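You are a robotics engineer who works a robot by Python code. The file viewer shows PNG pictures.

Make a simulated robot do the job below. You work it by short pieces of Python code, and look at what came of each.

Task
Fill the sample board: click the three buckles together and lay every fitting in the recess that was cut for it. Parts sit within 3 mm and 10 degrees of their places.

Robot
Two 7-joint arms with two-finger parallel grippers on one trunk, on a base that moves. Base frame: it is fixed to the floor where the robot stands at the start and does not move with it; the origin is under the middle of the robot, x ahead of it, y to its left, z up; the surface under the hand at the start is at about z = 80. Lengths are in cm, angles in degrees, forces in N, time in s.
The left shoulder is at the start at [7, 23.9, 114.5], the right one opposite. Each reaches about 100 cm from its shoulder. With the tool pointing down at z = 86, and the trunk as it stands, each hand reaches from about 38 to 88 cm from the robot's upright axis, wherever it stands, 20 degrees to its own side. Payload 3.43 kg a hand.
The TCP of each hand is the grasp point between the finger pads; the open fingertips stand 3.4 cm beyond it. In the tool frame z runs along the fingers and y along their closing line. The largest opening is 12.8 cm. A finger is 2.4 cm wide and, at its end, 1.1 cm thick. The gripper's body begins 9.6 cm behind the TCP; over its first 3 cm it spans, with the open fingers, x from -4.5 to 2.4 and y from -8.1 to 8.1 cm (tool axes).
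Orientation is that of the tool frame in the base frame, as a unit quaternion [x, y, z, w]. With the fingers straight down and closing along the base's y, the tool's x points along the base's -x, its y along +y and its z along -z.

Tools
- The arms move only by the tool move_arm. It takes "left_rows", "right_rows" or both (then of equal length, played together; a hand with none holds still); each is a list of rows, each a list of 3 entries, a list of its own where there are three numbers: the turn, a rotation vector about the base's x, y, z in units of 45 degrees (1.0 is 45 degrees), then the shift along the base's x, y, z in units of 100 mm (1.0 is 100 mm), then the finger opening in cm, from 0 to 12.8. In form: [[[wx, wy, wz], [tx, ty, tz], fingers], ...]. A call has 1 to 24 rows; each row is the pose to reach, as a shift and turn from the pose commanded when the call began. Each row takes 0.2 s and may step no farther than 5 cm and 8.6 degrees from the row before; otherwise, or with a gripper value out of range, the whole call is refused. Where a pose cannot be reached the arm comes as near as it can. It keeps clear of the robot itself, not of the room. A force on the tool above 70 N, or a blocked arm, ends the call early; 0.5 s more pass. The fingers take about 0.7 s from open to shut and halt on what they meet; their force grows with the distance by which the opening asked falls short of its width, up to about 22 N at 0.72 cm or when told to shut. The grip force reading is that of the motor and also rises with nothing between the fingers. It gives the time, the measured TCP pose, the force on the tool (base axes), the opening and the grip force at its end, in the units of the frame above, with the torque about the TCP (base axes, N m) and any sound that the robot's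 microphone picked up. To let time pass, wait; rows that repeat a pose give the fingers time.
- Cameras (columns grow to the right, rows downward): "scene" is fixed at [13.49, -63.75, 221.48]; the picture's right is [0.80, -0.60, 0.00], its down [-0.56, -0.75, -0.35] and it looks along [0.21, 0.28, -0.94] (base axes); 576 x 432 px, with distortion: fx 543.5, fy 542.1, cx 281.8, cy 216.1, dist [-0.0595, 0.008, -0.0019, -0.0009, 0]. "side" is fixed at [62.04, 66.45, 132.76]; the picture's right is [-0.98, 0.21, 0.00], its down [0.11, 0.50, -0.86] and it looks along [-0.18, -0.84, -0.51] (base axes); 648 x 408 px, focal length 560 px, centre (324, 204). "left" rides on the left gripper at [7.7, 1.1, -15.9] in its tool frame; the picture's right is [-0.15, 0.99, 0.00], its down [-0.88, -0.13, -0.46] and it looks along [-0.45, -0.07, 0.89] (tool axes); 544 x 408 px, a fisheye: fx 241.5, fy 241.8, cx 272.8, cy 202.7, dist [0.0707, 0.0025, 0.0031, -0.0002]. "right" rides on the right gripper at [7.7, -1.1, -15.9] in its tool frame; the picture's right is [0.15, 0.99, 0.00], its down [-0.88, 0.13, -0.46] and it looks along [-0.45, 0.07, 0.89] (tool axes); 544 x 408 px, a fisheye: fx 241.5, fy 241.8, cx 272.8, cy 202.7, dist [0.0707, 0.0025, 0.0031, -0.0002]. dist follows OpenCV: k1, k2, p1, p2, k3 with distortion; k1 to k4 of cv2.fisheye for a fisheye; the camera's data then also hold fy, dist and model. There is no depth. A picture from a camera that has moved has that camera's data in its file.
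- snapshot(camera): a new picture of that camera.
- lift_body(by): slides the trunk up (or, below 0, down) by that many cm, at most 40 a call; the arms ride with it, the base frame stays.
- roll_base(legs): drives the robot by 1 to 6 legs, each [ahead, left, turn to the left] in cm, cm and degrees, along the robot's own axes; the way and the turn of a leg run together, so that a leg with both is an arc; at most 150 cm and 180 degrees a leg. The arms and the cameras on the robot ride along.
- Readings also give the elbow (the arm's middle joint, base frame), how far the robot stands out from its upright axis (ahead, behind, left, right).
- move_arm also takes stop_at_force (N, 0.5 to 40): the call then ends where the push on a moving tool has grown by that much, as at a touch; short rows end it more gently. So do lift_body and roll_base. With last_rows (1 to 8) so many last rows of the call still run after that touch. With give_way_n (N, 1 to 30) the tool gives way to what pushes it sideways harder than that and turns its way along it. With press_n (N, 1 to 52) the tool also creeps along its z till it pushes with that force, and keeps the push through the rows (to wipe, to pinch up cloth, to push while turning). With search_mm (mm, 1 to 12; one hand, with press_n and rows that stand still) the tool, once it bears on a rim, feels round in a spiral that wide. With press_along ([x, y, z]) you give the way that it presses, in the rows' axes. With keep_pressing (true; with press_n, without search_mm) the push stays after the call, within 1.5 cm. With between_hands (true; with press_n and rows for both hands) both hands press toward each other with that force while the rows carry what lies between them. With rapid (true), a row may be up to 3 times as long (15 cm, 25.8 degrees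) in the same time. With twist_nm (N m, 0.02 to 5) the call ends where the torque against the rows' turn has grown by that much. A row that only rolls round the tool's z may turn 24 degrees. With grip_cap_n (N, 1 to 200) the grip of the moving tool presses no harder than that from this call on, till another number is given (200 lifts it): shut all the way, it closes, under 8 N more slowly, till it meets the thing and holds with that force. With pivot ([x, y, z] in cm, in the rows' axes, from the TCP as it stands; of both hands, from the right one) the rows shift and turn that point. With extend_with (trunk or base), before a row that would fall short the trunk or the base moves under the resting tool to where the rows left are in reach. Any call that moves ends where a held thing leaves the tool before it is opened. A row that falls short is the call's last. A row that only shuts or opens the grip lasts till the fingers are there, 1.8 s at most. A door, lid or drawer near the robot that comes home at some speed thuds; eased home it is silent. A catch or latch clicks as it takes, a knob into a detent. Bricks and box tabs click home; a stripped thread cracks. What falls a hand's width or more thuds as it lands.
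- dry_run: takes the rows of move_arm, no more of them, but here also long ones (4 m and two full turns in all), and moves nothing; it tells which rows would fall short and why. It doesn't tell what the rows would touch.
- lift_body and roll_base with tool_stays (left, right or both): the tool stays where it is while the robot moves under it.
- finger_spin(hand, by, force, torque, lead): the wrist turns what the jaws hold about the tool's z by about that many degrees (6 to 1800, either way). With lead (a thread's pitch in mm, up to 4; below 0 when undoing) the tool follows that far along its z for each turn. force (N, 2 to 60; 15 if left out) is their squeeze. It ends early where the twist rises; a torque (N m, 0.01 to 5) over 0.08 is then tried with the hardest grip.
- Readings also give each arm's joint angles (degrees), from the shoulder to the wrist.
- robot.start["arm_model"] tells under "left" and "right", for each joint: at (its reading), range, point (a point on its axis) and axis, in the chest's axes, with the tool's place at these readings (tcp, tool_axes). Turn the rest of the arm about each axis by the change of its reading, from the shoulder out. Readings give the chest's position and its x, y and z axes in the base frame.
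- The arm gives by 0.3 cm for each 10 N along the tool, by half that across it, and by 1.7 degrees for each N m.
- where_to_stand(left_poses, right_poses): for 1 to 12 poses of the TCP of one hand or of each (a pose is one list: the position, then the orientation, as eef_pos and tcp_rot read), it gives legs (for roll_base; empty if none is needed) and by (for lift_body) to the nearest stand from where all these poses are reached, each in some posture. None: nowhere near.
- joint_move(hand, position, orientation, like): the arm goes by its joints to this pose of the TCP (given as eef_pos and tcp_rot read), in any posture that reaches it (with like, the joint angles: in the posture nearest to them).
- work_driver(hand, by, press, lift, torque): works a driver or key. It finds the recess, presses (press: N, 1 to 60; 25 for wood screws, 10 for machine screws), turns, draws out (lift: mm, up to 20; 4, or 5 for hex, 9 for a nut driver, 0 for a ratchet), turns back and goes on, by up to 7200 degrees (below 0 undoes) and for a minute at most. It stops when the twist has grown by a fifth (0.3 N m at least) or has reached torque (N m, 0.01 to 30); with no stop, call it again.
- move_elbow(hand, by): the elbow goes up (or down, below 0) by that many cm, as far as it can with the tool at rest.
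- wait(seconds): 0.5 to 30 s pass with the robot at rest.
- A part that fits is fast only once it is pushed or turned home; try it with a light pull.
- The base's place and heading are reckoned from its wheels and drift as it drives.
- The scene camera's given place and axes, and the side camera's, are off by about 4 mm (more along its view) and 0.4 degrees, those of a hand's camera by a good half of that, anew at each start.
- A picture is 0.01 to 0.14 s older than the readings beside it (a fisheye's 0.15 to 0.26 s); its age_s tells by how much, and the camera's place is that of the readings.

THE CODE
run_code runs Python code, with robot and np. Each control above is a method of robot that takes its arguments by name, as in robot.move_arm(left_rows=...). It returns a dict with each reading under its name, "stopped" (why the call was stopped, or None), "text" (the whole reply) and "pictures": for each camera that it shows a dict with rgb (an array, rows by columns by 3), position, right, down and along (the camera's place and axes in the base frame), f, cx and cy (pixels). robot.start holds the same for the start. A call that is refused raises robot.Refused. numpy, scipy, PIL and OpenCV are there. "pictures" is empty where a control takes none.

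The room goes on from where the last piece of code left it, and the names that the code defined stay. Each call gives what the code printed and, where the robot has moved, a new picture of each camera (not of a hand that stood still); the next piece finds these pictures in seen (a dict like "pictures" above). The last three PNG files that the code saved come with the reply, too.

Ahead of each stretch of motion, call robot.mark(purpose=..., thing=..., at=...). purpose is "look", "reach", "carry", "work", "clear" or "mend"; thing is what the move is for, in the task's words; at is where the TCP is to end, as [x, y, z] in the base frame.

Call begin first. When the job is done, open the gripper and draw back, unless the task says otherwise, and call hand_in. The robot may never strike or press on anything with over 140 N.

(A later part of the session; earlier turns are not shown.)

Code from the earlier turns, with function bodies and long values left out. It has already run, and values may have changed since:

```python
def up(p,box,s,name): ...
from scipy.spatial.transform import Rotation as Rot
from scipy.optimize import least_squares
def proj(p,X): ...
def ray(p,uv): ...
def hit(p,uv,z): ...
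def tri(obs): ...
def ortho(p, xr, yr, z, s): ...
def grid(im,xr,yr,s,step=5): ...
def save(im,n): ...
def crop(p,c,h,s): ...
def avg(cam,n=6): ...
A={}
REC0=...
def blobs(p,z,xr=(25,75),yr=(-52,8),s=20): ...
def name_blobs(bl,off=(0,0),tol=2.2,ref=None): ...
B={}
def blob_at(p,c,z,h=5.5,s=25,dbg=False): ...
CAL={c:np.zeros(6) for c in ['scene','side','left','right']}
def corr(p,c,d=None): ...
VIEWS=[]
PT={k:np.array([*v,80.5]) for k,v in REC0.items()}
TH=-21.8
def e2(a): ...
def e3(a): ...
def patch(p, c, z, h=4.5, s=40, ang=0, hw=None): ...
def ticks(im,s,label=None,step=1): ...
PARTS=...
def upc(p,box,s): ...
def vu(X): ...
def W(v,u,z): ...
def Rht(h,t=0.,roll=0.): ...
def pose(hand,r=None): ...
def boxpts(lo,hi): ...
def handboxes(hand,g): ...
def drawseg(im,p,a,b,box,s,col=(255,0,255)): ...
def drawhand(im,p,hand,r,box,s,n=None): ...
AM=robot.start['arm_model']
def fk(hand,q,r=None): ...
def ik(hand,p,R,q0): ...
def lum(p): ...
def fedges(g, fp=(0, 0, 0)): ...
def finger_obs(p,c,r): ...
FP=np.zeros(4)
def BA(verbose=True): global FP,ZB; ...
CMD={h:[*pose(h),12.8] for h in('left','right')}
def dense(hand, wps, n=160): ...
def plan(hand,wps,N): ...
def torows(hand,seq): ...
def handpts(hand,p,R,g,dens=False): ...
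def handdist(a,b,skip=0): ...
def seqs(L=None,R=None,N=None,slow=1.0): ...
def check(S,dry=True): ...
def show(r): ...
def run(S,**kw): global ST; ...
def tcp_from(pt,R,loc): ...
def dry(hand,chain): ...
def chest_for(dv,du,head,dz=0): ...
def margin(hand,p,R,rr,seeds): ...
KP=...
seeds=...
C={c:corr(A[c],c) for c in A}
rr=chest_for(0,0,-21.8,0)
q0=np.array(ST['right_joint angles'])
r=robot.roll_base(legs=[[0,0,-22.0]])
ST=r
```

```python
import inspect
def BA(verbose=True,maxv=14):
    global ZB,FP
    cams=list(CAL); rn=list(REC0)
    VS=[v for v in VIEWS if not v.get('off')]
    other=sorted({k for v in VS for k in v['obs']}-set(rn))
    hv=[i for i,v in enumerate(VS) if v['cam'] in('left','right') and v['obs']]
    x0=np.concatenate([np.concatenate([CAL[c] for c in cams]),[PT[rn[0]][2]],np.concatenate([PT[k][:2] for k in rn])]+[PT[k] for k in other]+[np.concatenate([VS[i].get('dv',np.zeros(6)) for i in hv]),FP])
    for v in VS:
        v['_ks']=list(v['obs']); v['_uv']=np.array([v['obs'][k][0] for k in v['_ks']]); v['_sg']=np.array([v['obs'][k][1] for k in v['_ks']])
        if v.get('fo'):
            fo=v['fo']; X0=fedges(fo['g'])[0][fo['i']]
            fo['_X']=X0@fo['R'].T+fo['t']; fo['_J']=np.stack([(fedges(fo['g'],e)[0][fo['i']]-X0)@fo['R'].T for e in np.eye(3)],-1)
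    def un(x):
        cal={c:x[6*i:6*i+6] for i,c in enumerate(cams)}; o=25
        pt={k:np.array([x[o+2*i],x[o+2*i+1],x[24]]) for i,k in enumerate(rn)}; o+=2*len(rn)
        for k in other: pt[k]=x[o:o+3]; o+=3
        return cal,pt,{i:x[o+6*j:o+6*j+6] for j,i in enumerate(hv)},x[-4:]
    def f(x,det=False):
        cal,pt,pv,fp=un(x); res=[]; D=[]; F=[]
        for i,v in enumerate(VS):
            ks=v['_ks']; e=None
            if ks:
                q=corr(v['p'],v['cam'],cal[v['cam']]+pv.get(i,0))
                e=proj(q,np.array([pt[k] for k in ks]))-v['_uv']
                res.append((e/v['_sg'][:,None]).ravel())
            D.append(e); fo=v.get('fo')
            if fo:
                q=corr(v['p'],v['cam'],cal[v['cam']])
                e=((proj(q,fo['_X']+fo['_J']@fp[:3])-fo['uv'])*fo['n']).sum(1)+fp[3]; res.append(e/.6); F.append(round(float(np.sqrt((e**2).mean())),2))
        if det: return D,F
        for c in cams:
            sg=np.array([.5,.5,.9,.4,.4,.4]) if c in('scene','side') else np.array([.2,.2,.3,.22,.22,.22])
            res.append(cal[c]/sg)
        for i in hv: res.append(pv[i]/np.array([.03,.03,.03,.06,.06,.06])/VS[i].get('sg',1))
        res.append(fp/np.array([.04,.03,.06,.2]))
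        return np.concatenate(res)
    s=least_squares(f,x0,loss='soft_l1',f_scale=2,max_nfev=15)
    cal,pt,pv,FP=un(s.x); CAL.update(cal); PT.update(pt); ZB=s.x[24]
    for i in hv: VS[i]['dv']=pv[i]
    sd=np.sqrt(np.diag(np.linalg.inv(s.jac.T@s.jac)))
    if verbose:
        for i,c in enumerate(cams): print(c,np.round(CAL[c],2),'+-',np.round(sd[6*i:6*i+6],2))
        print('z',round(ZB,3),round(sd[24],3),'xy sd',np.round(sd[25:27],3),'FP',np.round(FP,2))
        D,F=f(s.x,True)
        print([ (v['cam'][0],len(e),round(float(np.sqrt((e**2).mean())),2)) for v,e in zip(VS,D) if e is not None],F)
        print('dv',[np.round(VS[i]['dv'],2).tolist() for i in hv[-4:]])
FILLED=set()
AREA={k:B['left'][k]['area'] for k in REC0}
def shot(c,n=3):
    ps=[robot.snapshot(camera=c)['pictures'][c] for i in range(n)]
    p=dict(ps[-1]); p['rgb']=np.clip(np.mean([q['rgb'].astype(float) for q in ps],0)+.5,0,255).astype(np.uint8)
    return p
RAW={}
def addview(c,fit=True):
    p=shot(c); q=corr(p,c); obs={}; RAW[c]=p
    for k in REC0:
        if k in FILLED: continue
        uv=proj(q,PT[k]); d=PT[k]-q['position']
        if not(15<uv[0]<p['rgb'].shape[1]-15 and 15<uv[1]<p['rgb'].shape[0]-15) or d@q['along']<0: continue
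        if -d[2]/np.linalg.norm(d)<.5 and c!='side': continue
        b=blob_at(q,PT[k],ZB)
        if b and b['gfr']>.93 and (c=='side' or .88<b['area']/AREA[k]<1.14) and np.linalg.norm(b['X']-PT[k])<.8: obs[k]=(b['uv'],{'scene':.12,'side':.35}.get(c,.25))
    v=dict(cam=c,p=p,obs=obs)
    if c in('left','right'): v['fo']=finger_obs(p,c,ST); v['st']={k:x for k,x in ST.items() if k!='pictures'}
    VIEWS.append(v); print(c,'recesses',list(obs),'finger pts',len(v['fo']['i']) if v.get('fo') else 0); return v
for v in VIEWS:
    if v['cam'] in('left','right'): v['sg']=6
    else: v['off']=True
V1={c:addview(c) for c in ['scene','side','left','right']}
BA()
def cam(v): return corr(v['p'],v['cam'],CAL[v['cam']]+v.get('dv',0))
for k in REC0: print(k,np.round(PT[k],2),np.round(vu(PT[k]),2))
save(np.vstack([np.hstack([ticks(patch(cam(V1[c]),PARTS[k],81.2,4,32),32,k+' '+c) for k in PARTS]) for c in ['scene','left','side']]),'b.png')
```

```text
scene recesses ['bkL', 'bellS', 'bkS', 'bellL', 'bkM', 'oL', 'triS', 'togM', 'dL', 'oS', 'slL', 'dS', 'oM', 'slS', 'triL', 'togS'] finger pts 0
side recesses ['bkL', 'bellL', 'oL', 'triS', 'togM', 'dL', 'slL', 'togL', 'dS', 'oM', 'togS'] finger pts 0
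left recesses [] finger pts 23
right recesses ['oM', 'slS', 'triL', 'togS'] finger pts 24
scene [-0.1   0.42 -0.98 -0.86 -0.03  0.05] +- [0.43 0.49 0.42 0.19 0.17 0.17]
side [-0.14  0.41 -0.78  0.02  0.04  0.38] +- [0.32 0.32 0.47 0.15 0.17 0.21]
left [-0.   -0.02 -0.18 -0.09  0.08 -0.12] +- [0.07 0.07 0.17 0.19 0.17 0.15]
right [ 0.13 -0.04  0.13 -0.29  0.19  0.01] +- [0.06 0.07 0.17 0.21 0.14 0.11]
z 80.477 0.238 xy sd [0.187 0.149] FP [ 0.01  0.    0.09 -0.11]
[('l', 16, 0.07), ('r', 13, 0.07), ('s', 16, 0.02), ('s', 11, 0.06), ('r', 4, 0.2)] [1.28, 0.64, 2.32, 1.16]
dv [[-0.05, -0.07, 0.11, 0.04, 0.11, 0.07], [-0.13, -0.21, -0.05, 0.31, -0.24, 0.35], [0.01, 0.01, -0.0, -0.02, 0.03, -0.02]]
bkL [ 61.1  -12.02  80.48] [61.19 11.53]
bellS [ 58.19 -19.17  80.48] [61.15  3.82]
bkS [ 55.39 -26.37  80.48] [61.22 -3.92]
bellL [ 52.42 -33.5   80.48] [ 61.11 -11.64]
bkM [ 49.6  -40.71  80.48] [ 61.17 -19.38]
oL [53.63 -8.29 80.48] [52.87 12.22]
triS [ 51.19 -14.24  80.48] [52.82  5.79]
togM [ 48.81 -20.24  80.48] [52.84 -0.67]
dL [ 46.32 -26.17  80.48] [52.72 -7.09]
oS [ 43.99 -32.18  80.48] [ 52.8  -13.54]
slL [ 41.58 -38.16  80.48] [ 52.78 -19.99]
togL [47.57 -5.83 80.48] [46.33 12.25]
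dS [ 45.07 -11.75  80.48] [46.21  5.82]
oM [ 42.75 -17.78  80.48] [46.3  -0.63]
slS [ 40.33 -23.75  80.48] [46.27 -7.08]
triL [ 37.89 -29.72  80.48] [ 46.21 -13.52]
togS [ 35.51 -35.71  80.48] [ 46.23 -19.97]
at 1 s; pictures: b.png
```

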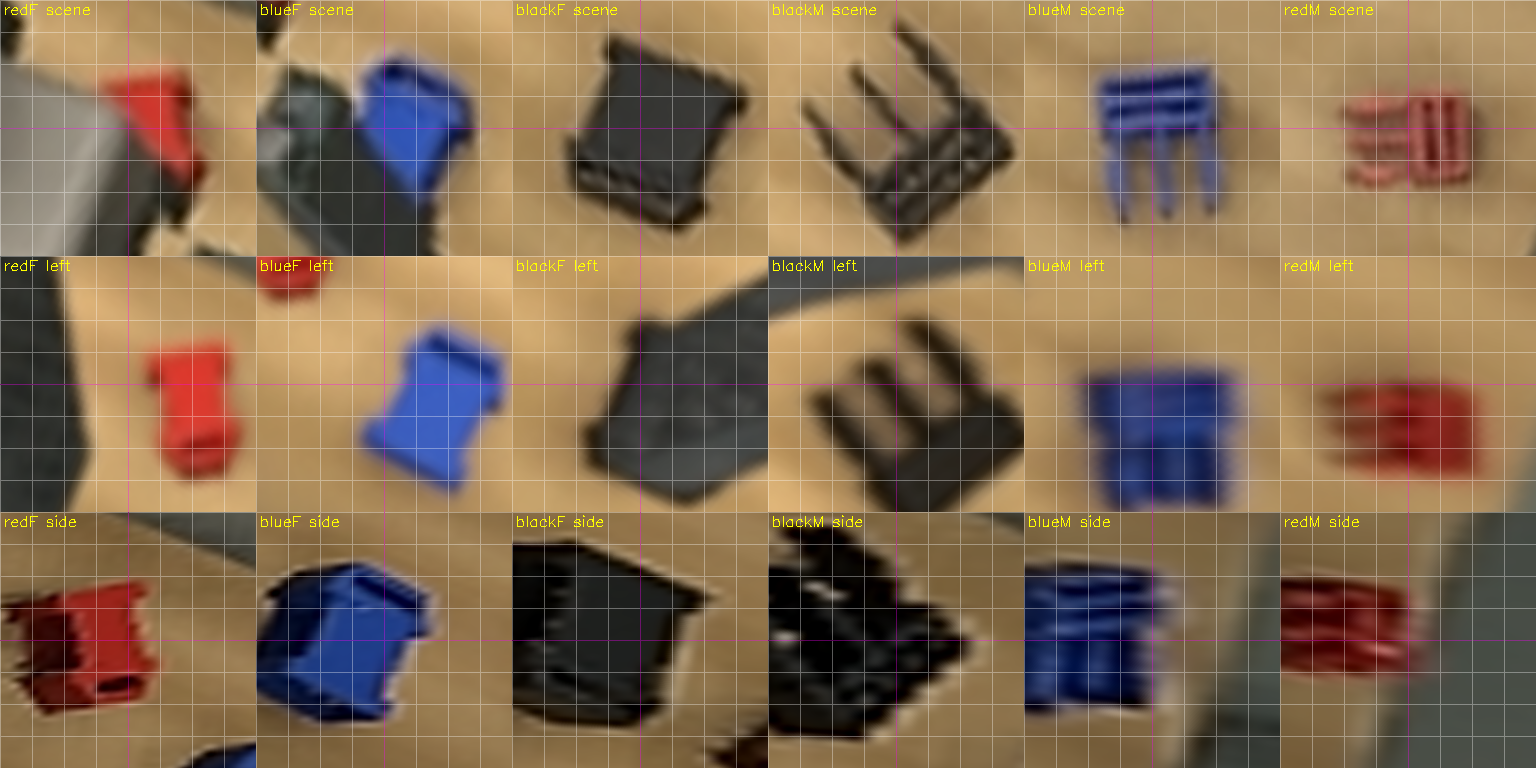

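```python
def camtool(p,c,r):
    t,R=pose(c,r); return np.round(R.T@(p['position']-t),3),np.round(R.T@np.stack([p['right'],p['down'],p['along']],1),4).T.tolist()
for c in('left','right'):
    print(c,'start',camtool(A[c],c,robot.start)); print(c,'reply',camtool(ST['pictures'][c],c,ST) if c in ST['pictures'] else None); print(c,'now',camtool(V1[c]['p'],c,ST))
r=robot.wait(seconds=.5); print(r['text'])
for c in('left','right'): print(c,'now',camtool(V1[c]['p'],c,r), camtool(shot(c,1),c,r))
q=corr(V1['left']['p'],'left')
save(ticks(patch(q,(48.5,-23.5),ZB,13,35,TH,21),35),'a.png')
```

```text
left start (array([  7.462,   1.032, -15.993]), [[-0.1474, 0.9891, 0.0001], [-0.8794, -0.131, -0.4576], [-0.4527, -0.0675, 0.8892]])
left reply None
left now (array([  7.625,   1.223, -16.039]), [[-0.1463, 0.9893, 0.0038], [-0.8807, -0.1284, -0.4561], [-0.4506, -0.0699, 0.89]])
right start (array([  7.644,  -1.245, -15.865]), [[0.1455, 0.9894, -0.002], [-0.8802, 0.1285, -0.4569], [-0.4518, 0.0682, 0.8895]])
right reply None
right now (array([  7.799,  -1.078, -15.878]), [[0.1473, 0.9891, 0.0015], [-0.8799, 0.1317, -0.4564], [-0.4517, 0.066, 0.8897]])
time_s: 1.9
left_eef_pos: [59.88, -22.17, 107.14]
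left_tcp_rot: [0.189, 0.982, 0.001, -0.001]
left_contact_force: [0.6, -0.1, 0.4]
left_mean force: [0.12, 0.04, -0.09]
left_ft_torque: [-0.04, 0.0, 0.05]
left_finger_gap: 12.79
left_finger_force: 0.0
left_joint angles: [99.4, 13.6, -78.7, 80.7, -83.0, 104.7, -111.1]
left_elbow: [56.63, 10.67, 121.97]
right_eef_pos: [19.5, -58.24, 105.91]
right_tcp_rot: [0.189, 0.982, 0.002, -0.001]
right_contact_force: [-0.2, -0.3, 0.8]
right_mean force: [0.01, 0.22, -0.18]
right_ft_torque: [0.0, -0.01, 0.03]
right_finger_gap: 12.79
right_finger_force: 0.1
right_joint angles: [0.6, 111.2, 9.8, 124.3, -66.7, 86.2, -144.8]
right_elbow: [-14.41, -62.88, 130.63]
trunk travel left (down, up): [-62.5, 31.5]
robot x, y, heading: [0.1, 0.35, -21.8]
stands out: [68.9, 29.9, 38.3, 72.5]
chest position: [0.21, -0.31, 114.44]
chest axes: [[0.9289, -0.3703, -0.0033], [0.3703, 0.9289, 0.0021], [0.0023, -0.0032, 1.0]]
left now (array([  7.658,   1.093, -16.06 ]), [[-0.1462, 0.9893, -0.0026], [-0.8803, -0.1313, -0.456], [-0.4513, -0.0644, 0.89]]) (array([  7.612,   1.058, -16.001]), [[-0.146, 0.9893, -0.0025], [-0.88, -0.131, -0.4566], [-0.4519, -0.0644, 0.8897]])
right now (array([  7.835,  -1.141, -15.873]), [[0.1473, 0.9891, -0.0006], [-0.8792, 0.1306, -0.4581], [-0.4531, 0.0681, 0.8888]]) (array([  7.67 ,  -1.097, -15.883]), [[0.1484, 0.9889, 0.0], [-0.8797, 0.1319, -0.4568], [-0.4517, 0.0678, 0.8896]])
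at 2 s; pictures: scene, side, a.png
```

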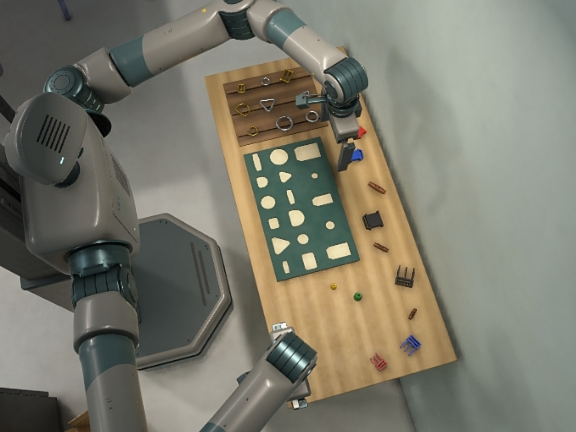

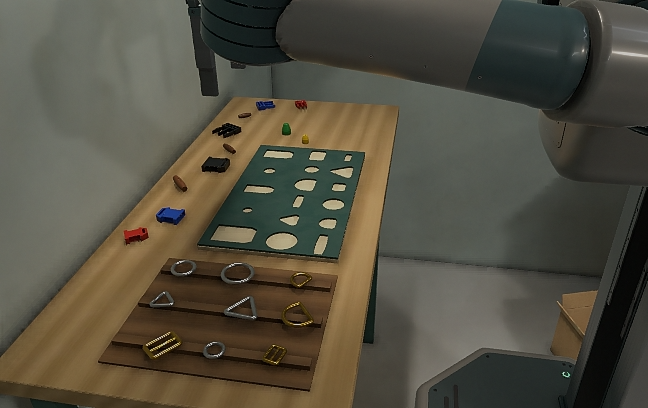

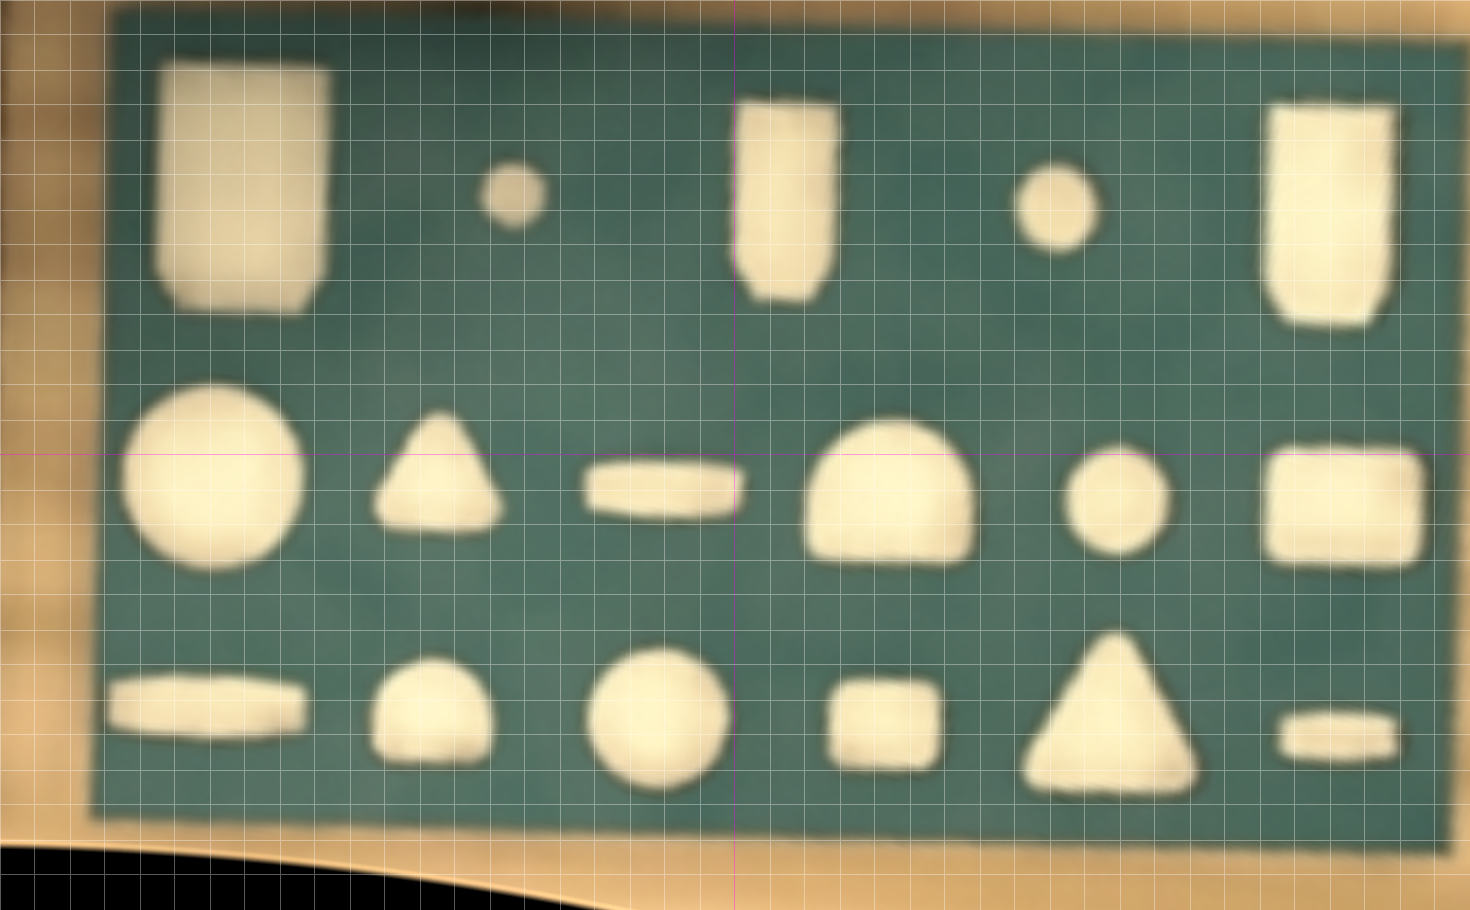

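```python
def mount(c):
    s=1 if c=='left' else -1
    M=np.array([[-0.1467*s,0.9892,0],[-0.880,-0.1305*s,-0.4565],[-0.4516,-0.067*s,0.8897]]).T
    U,_,Vt=np.linalg.svd(M); return np.array([7.7,1.1*s,-15.9]),U@Vt
def onhand(p,c,t,R):
    m,M=mount(c); q=dict(p); q['position']=t+R@m; q['right'],q['down'],q['along']=(R@M).T; q['tcp']=t; return q
def perturb(q,d):
    Rr=Rot.from_rotvec(np.radians(d[3:])).as_matrix(); o=dict(q)
    o['position']=q['tcp']+d[:3]+Rr@(q['position']-q['tcp'])
    for k in('right','down','along'): o[k]=Rr@q[k]
    return o
# drift: old map -> reckoned frame
q=corr(onhand(V1['left']['p'],'left',*pose('left')),'left')
a_=[];b_=[]
for k in REC0:
    b=blob_at(q,PT[k]+np.array([-.6,-1.2,0]),80.8)
    if b and b['gfr']>.9: a_.append(PT[k][:2]); b_.append(b['X'][:2])
a_=np.array(a_); b_=np.array(b_); print(len(a_))
s=least_squares(lambda x:(a_@Rot.from_euler('z',x[0],degrees=True).as_matrix()[:2,:2].T+x[1:]-b_).ravel(),[0,0,0.]); print(s.x,np.abs(s.fun).max())
GR=Rot.from_euler('z',s.x[0],degrees=True).as_matrix(); GT=np.array([*s.x[1:],0])
def drift(p):
    o=dict(p); o['position']=GR@p['position']+GT
    for k in('right','down','along'): o[k]=GR@p[k]
    return o
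for k in PT: PT[k]=GR@PT[k]+GT; PT[k][2]=80.8
ZB=80.8
PARTS={k:(GR@np.array([*v,0])+GT)[:2] for k,v in PARTS.items()}
TH=-21.8+s.x[0]
def shot(c,n=3):
    ps=[robot.snapshot(camera=c)['pictures'][c] for i in range(n)]
    p=dict(ps[-1]); p['rgb']=np.clip(np.mean([q['rgb'].astype(float) for q in ps],0)+.5,0,255).astype(np.uint8)
    if c in('left','right'):
        o=onhand(p,c,*pose(c)); o['given']={k:p[k] for k in('position','right','down','along')}; return o
    return drift(p)
def cam(v,cal=None,dv=None):
    q=corr(v['p'],v['cam'],cal); dv=v.get('dv') if dv is None else dv
    return perturb(q,dv) if dv is not None else q
def BA(verbose=True):
    global ZB,FP,TH
    cams=list(CAL); rn=list(REC0)
    VS=[v for v in VIEWS if not v.get('off')]
    other=sorted({k for v in VS for k in v['obs']}-set(rn))
    hv=[i for i,v in enumerate(VS) if v['cam'] in('left','right') and v['obs']]
    x0=np.concatenate([np.concatenate([CAL[c] for c in cams]),[PT[rn[0]][2]],np.concatenate([PT[k][:2] for k in rn])]+[PT[k] for k in other]+[np.concatenate([VS[i].get('dv',np.zeros(6)) for i in hv]),FP])
    for v in VS:
        v['_ks']=list(v['obs']); v['_uv']=np.array([v['obs'][k][0] for k in v['_ks']]); v['_sg']=np.array([v['obs'][k][1] for k in v['_ks']])
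        if v.get('fo'):
            fo=v['fo']; X0=fedges(fo['g'])[0][fo['i']]
            fo['_X']=X0@fo['R'].T+fo['t']; fo['_J']=np.stack([(fedges(fo['g'],e)[0][fo['i']]-X0)@fo['R'].T for e in np.eye(3)],-1)
    def un(x):
        cal={c:x[6*i:6*i+6] for i,c in enumerate(cams)}; o=25
        pt={k:np.array([x[o+2*i],x[o+2*i+1],x[24]]) for i,k in enumerate(rn)}; o+=2*len(rn)
        for k in other: pt[k]=x[o:o+3]; o+=3
        return cal,pt,{i:x[o+6*j:o+6*j+6] for j,i in enumerate(hv)},x[-4:]
    def f(x,det=False):
        cal,pt,pv,fp=un(x); res=[]; D=[]; F=[]
        for i,v in enumerate(VS):
            ks=v['_ks']; e=None; q0=corr(v['p'],v['cam'],cal[v['cam']])
            if ks:
                q=perturb(q0,pv[i]) if i in pv else q0
                e=proj(q,np.array([pt[k] for k in ks]))-v['_uv']
                res.append((e/v['_sg'][:,None]).ravel())
            D.append(e); fo=v.get('fo')
            if fo:
                e=((proj(q0,fo['_X']+fo['_J']@fp[:3])-fo['uv'])*fo['n']).sum(1)+fp[3]; res.append(e/.5); F.append(round(float(np.sqrt((e**2).mean())),2))
        if det: return D,F
        for c in cams:
            sg=np.array([.5,.5,.9,.4,.4,.4]) if c in('scene','side') else np.array([.2,.2,.3,.22,.22,.22])
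            res.append(cal[c]/sg)
        for i in hv: res.append(pv[i]/np.array([.05,.05,.05,.18,.18,.18]))
        res.append(fp/np.array([.04,.03,.06,.2]))
        return np.concatenate(res)
    s=least_squares(f,x0,loss='soft_l1',f_scale=2,max_nfev=12)
    cal,pt,pv,FP=un(s.x); CAL.update(cal); PT.update(pt); ZB=s.x[24]
    for i in hv: VS[i]['dv']=pv[i]
    TH=float(np.mean([np.degrees(np.arctan2(*(PT[a]-PT[b])[1::-1]))-90 for a,b in[('bkL','bkM'),('oL','slL'),('togL','togS')]]))
    sd=np.sqrt(np.diag(np.linalg.inv(s.jac.T@s.jac)))
    if verbose:
        for i,c in enumerate(cams): print(c,np.round(CAL[c],2),'+-',np.round(sd[6*i:6*i+6],2))
        print('TH',round(TH,2),'z',round(ZB,3),round(sd[24],3),'xy sd',np.round(sd[25:27],3),'FP',np.round(FP,2))
        D,F=f(s.x,True)
        print([ (v['cam'][0],len(e),round(float(np.sqrt((e**2).mean())),2)) for v,e in zip(VS,D) if e is not None],F)
        print('dv',[np.round(VS[i]['dv'],2).tolist() for i in hv[-4:]])
OLDV=VIEWS; VIEWS=[]
V1={c:addview(c) for c in ['scene','side','left','right']}
BA()
for k in REC0: print(k,np.round(PT[k],2),np.round(vu(PT[k]),2))
A0={c:corr(drift(A[c]),c) for c in('scene','side')}
save(np.vstack([np.hstack([ticks(patch(q,PARTS[k],81.2,4,32),32,k) for k in PARTS]) for q in [A0['scene'],cam(V1['left']),cam(V1['side'])]]),'b.png')
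```

```text
17
[-1.31815689  0.06134456  0.18935923] 0.17081308325036382
scene recesses ['bkL', 'bellS', 'bkS', 'bellL', 'bkM', 'oL', 'triS', 'togM', 'dL', 'oS', 'slL', 'dS', 'oM', 'slS', 'triL', 'togS'] finger pts 0
side recesses ['bkL', 'bellS', 'bellL', 'oL', 'triS', 'togM', 'dL', 'togL', 'dS', 'oM', 'togS'] finger pts 0
left recesses [] finger pts 19
right recesses [] finger pts 24
Traceback (most recent call last):
  File "code18", line 87, in <module>
    BA()
    ~~^^
  File "code18", line 45, in BA
    x0=np.concatenate([np.concatenate([CAL[c] for c in cams]),[PT[rn[0]][2]],np.concatenate([PT[k][:2] for k in rn])]+[PT[k] for k in other]+[np.concatenate([VS[i].get('dv',np.zeros(6)) for i in hv]),FP])
                                                                                                                                              ~~~~~~~~~~~~~~^^^^^^^^^^^^^^^^^^^^^^^^^^^^^^^^^^^^^^^^^^^
ValueError: need at least one array to concatenate
at 2 s; pictures: none, as the robot has not moved
```

```python
for c in('left','right'):
    p=V1[c]['p']; q=corr(p,c); print(c,p['position'],p['given']['position'],p['along'],p['given']['along'])
    for k in REC0:
        b=blob_at(q,PT[k],ZB); uv=proj(q,PT[k]); d=PT[k]-q['position']
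        print(k,np.round(uv),None if b is None else (round(b['gfr'],2),round(b['area']/AREA[k],2),np.round(b['X']-PT[k],2)))
```

```text
left [ 53.08432121 -18.43548453 123.07977399] [ 53.23 -18.4  123.16] [ 0.39582115 -0.22283232 -0.89088236] [ 0.3943 -0.2255 -0.8909]
bkL [320. 112.] (np.float64(1.0), np.float64(0.97), array([0.06, 1.44, 0.  ]))
bellS [275. 117.] None
bkS [231. 123.] (np.float64(1.0), np.float64(1.2), array([0.47, 1.4 , 0.  ]))
bellL [189. 130.] None
bkM [152. 137.] (np.float64(1.0), np.float64(1.07), array([0.87, 1.37, 0.  ]))
oL [320.  63.] (np.float64(1.0), np.float64(0.98), array([0.03, 1.21, 0.  ]))
triS [281.  66.] (np.float64(1.0), np.float64(1.07), array([0.24, 1.16, 0.  ]))
togM [242.  71.] (np.float64(1.0), np.float64(1.01), array([0.38, 1.2 , 0.  ]))
dL [205.  77.] (np.float64(1.0), np.float64(1.02), array([0.55, 1.15, 0.  ]))
oS [170.  86.] (np.float64(1.0), np.float64(1.16), array([0.71, 1.14, 0.  ]))
slL [138.  94.] (np.float64(1.0), np.float64(1.06), array([0.9 , 1.15, 0.  ]))
togL [316.  24.] (np.float64(0.91), np.float64(0.96), array([0.03, 1.04, 0.  ]))
dS [277.  27.] (np.float64(1.0), np.float64(1.01), array([0.2 , 0.98, 0.  ]))
oM [237.  33.] (np.float64(1.0), np.float64(1.02), array([0.37, 0.99, 0.  ]))
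slS [198.  40.] (np.float64(1.0), np.float64(1.02), array([0.54, 0.97, 0.  ]))
triL [163.  49.] (np.float64(1.0), np.float64(1.03), array([0.75, 0.95, 0.  ]))
togS [130.  58.] (np.float64(1.0), np.float64(1.11), array([0.9 , 0.97, 0.  ]))
right [ 11.90375052 -56.51702112 121.82196429] [ 11.99 -56.48 121.81] [ 0.44521214 -0.10018153 -0.88980324] [ 0.4435 -0.1009 -0.8906]
bkL [466. 255.] (np.float64(0.89), np.float64(1.06), array([0.74, 2.12, 0.  ]))
bellS [447. 254.] None
bkS [425. 252.] None
bellL [401. 249.] None
bkM [373. 246.] None
oL [483. 230.] (np.float64(0.78), np.float64(0.93), array([0.59, 1.87, 0.  ]))
triS [467. 228.] None
togM [450. 225.] (np.float64(1.0), np.float64(0.96), array([0.86, 1.6 , 0.  ]))
dL [431. 221.] (np.float64(1.0), np.float64(0.96), array([1.05, 1.45, 0.  ]))
oS [409. 218.] None
slL [384. 214.] None
togL [494. 209.] (np.float64(0.88), np.float64(0.92), array([0.47, 1.71, 0.  ]))
dS [480. 205.] (np.float64(1.0), np.float64(1.16), array([0.6, 1.5, 0. ]))
oM [462. 201.] (np.float64(1.0), np.float64(0.99), array([0.77, 1.4 , 0.  ]))
slS [443. 196.] (np.float64(1.0), np.float64(1.2), array([0.93, 1.28, 0.  ]))
triL [421. 191.] (np.float64(1.0), np.float64(1.0), array([1.11, 1.15, 0.  ]))
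togS [396. 186.] None
at 2 s; pictures: none, as the robot has not moved
```

```python
for k in PT: PT[k]=GR.T@(PT[k]-GT)
PARTS={k:(GR.T@(np.array([*v,0])-GT))[:2] for k,v in PARTS.items()}
GR=np.eye(3); GT=np.zeros(3); TH=-21.8
VIEWS=[]
V1={c:addview(c) for c in ['scene','side','left','right']}
BA()
for k in REC0: print(k,np.round(PT[k],2),np.round(vu(PT[k]),2))
A0={c:corr(drift(A[c]),c) for c in('scene','side')}
save(np.vstack([np.hstack([ticks(patch(q,PARTS[k],81.2,4,32),32,k) for k in PARTS]) for q in [A0['scene'],cam(V1['left']),cam(V1['side'])]]),'b.png')
```

```text
scene recesses ['bkL', 'bellS', 'bkS', 'bellL', 'bkM', 'oL', 'triS', 'togM', 'dL', 'oS', 'slL', 'dS', 'oM', 'slS', 'triL', 'togS'] finger pts 0
side recesses ['bkL', 'bellS', 'bellL', 'oL', 'triS', 'togM', 'dL', 'togL', 'dS', 'oM'] finger pts 0
left recesses ['bkL', 'bellS', 'bkS', 'bellL', 'bkM', 'oL', 'triS', 'togM', 'dL', 'oS', 'slL', 'dS', 'oM', 'slS', 'triL', 'togS'] finger pts 19
right recesses ['dL', 'oS', 'oM', 'slS', 'triL', 'togS'] finger pts 24
scene [ 0.04  0.51  0.1  -0.7  -0.05 -0.16] +- [0.42 0.48 0.38 0.18 0.16 0.16]
side [-0.1   0.2  -0.1   0.05 -0.08  0.24] +- [0.33 0.33 0.43 0.17 0.18 0.21]
left [ 0.03  0.21 -0.11 -0.09  0.06 -0.1 ] +- [0.06 0.08 0.17 0.18 0.16 0.15]
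right [ 0.09  0.02  0.34 -0.02  0.09  0.22] +- [0.06 0.07 0.16 0.18 0.15 0.12]
TH -21.75 z 80.837 0.218 xy sd [0.139 0.118] FP [-0.   -0.    0.04 -0.07]
[('s', 16, 0.02), ('s', 10, 0.07), ('l', 16, 0.05), ('r', 6, 0.07)] [0.15, 0.14]
dv [[0.0, -0.01, 0.01, -0.02, 0.03, 0.06], [-0.0, 0.01, -0.01, -0.05, 0.06, 0.03]]
bkL [ 61.12 -11.9   80.84] [61.18 11.6 ]
bellS [ 58.27 -19.01  80.84] [61.17  3.94]
bkS [ 55.51 -26.17  80.84] [61.25 -3.73]
bellL [ 52.59 -33.25  80.84] [ 61.16 -11.39]
bkM [ 49.81 -40.41  80.84] [ 61.24 -19.07]
oL [53.71 -8.24 80.84] [52.94 12.25]
triS [ 51.33 -14.17  80.84] [52.92  5.86]
togM [ 48.98 -20.11  80.84] [52.94 -0.53]
dL [ 46.52 -26.01  80.84] [52.85 -6.91]
oS [ 44.23 -31.98  80.84] [ 52.93 -13.31]
slL [ 41.85 -37.91  80.84] [ 52.92 -19.7 ]
togL [47.7  -5.88 80.84] [46.48 12.22]
dS [ 45.25 -11.72  80.84] [46.37  5.88]
oM [ 42.95 -17.69  80.84] [46.45 -0.51]
slS [ 40.57 -23.63  80.84] [46.44 -6.92]
triL [ 38.18 -29.57  80.84] [ 46.42 -13.31]
togS [ 35.83 -35.51  80.84] [ 46.44 -19.7 ]
at 2 s; pictures: b.png
```

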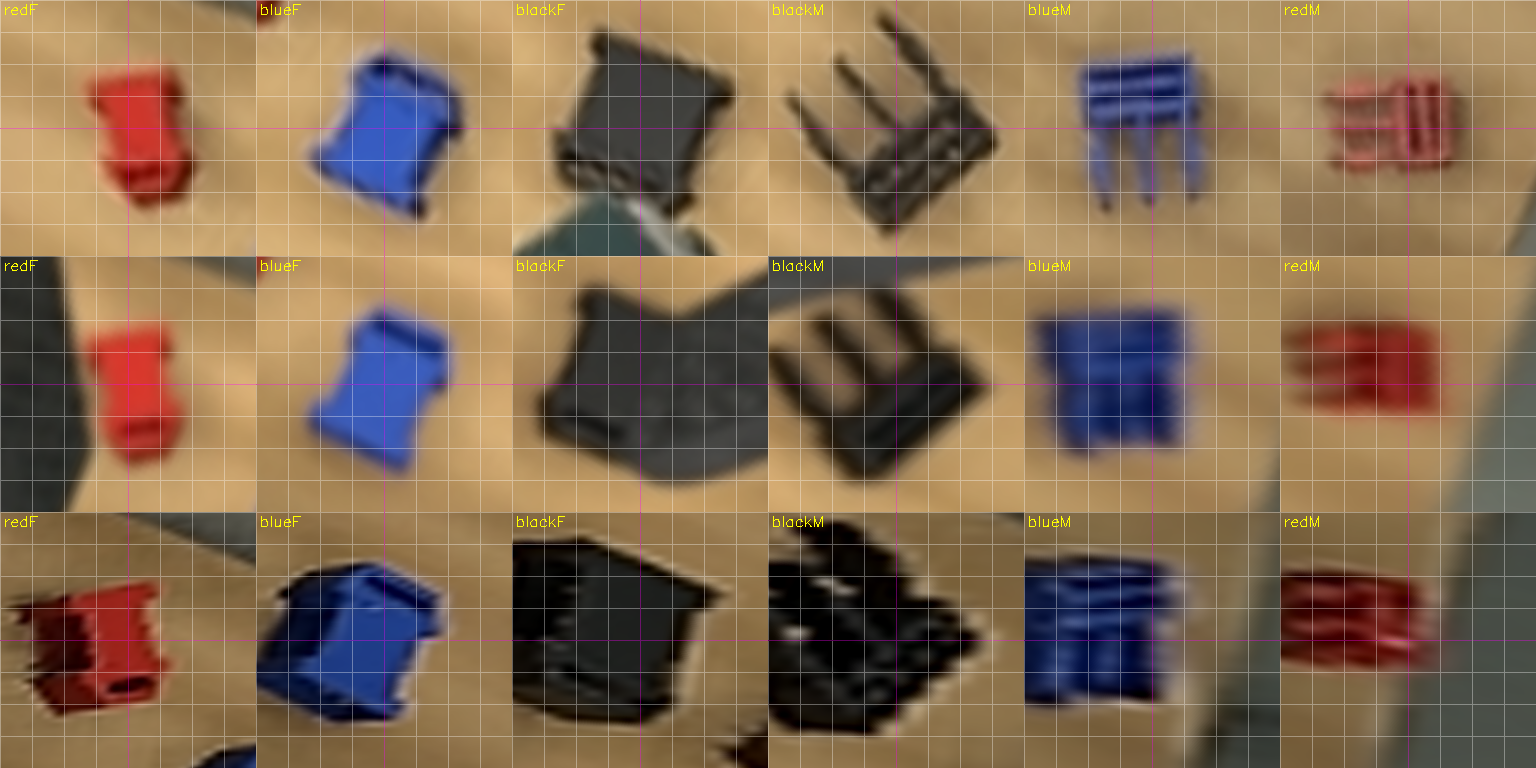

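```python
def quat(R): return [float(x) for x in Rot.from_matrix(R).as_quat()]
def settle():
    global ST
    ST=robot.wait(seconds=.5); return ST
robot.mark(purpose='reach',thing='red buckle plug',at=[39.6,-70.3,96])
Rg=Rht(93,0)
r=robot.joint_move(hand='right',position=[39.6,-70.3,96.],orientation=quat(Rg),like=[90,60,-85,80,-88,95,-97]); ST=r
CMD['right']=[np.array([39.6,-70.3,96.]),Rg,12.8]; show(r)
S=seqs(L=[((63,-19,102),Rht(245,12),9),((70,-17.2,93),Rht(337,38),5.5)]); check(S)
```

```text
left [ 60.01 -22.07 107.24] err [0.16 0.12 0.08] [-0.32  0.18  0.11] gap 12.79 grip 0.0 F [-0.2, 0.4, 0.0] T [0.01, -0.04, -0.03] q [ 100   14  -79   81  -83  105 -111] elb [ 56  11 122]
right [ 39.59 -70.21  95.89] err [-0.01  0.09 -0.11] [0.08 0.08 0.08] gap 12.79 grip 0.0 F [-1.3, 0.1, -0.4] T [-0.03, -0.03, 0.01] q [ 91  62 -83  84 -91  98 -92] elb [  6 -67 115]
stopped: None | time_s: 7.8
left rows 24 max v 74.5 min z 89.58 | hands apart 34.5
every row is in reach
at 8 s; pictures: scene, right, side
```

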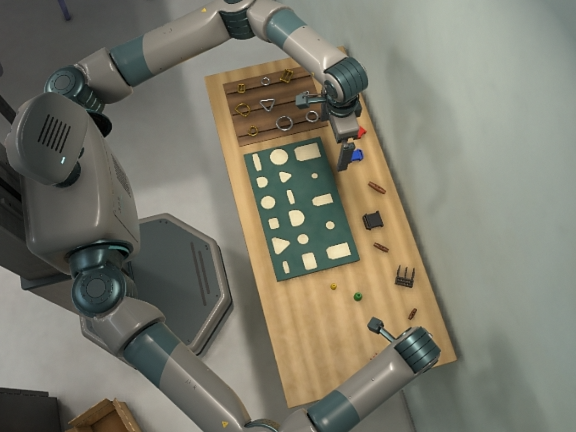

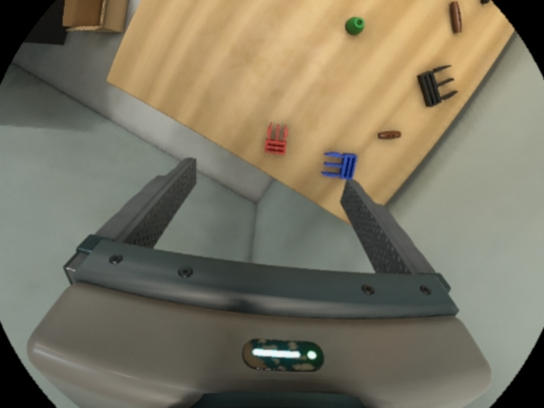

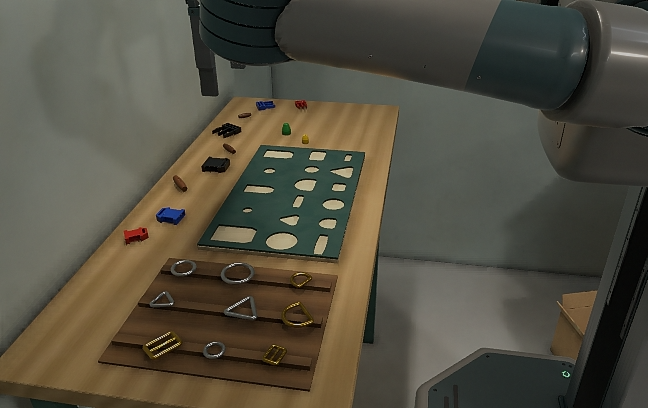

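```python
settle(); vr0=addview('right')
robot.mark(purpose='reach',thing='red buckle socket and plug',at=[70,-17.2,93])
S=seqs(L=[((63,-19,102),Rht(245,12),9),((70,-17.2,93),Rht(337,38),5.5)],R=[((39.6,-70.6,87),Rht(93,0),5.2)])
r=run(S); settle(); show(ST)
vl=addview('left'); vr=addview('right')
save(np.vstack([np.hstack([ticks(patch(cam(vl),PARTS['redF'],81.2,4,80,11),80,'redF'),ticks(patch(cam(vl),PARTS['blueF'],81.3,4,80,153),80,'blueF')]),
  np.hstack([ticks(patch(cam(vr),PARTS['redM'],81.2,4,80,93),80,'redM'),ticks(patch(cam(vr),PARTS['blueM'],81.3,4,80,185),80,'blueM')])]),'a.png')
```

```text
right recesses [] finger pts 24
left [ 69.79 -17.    93.09] err [-0.21  0.2   0.09] [ 0.32 -0.3  -0.05] gap 5.51 grip 0.0 F [0.0, -0.1, -0.4] T [0.01, 0.02, 0.0] q [  89   30  -93  107 -130   79   81] elb [ 58  23 114]
right [ 39.44 -70.55  87.02] err [-0.16  0.05  0.02] [0.4  0.09 0.08] gap 5.29 grip 0.1 F [-0.5, -0.4, 0.3] T [-0.02, -0.01, 0.0] q [ 82  62 -84  84 -93  89 -93] elb [  5 -67 112]
stopped: None | time_s: 14.2 / left joints allow a turn about the tool's z of: [280.0, -130.0] / right joints allow a turn about the tool's z of: [260.0, -70.0]
left [ 69.8  -16.99  93.11] err [-0.2   0.21  0.11] [ 0.32 -0.3  -0.05] gap 5.51 grip 0.0 F [0.1, -0.4, -0.1] T [-0.03, 0.03, 0.0] q [  89   30  -93  107 -130   79   81] elb [ 58  23 114]
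right [ 39.45 -70.55  87.02] err [-0.15  0.05  0.02] [0.4  0.09 0.08] gap 5.29 grip 0.1 F [-0.1, -0.2, -0.2] T [0.01, 0.04, -0.02] q [ 82  62 -84  84 -93  89 -93] elb [  5 -67 112]
stopped: None | time_s: 14.7
left recesses ['bkM'] finger pts 21
right recesses [] finger pts 18
at 15 s; pictures: scene, right, left, side, a.png
```

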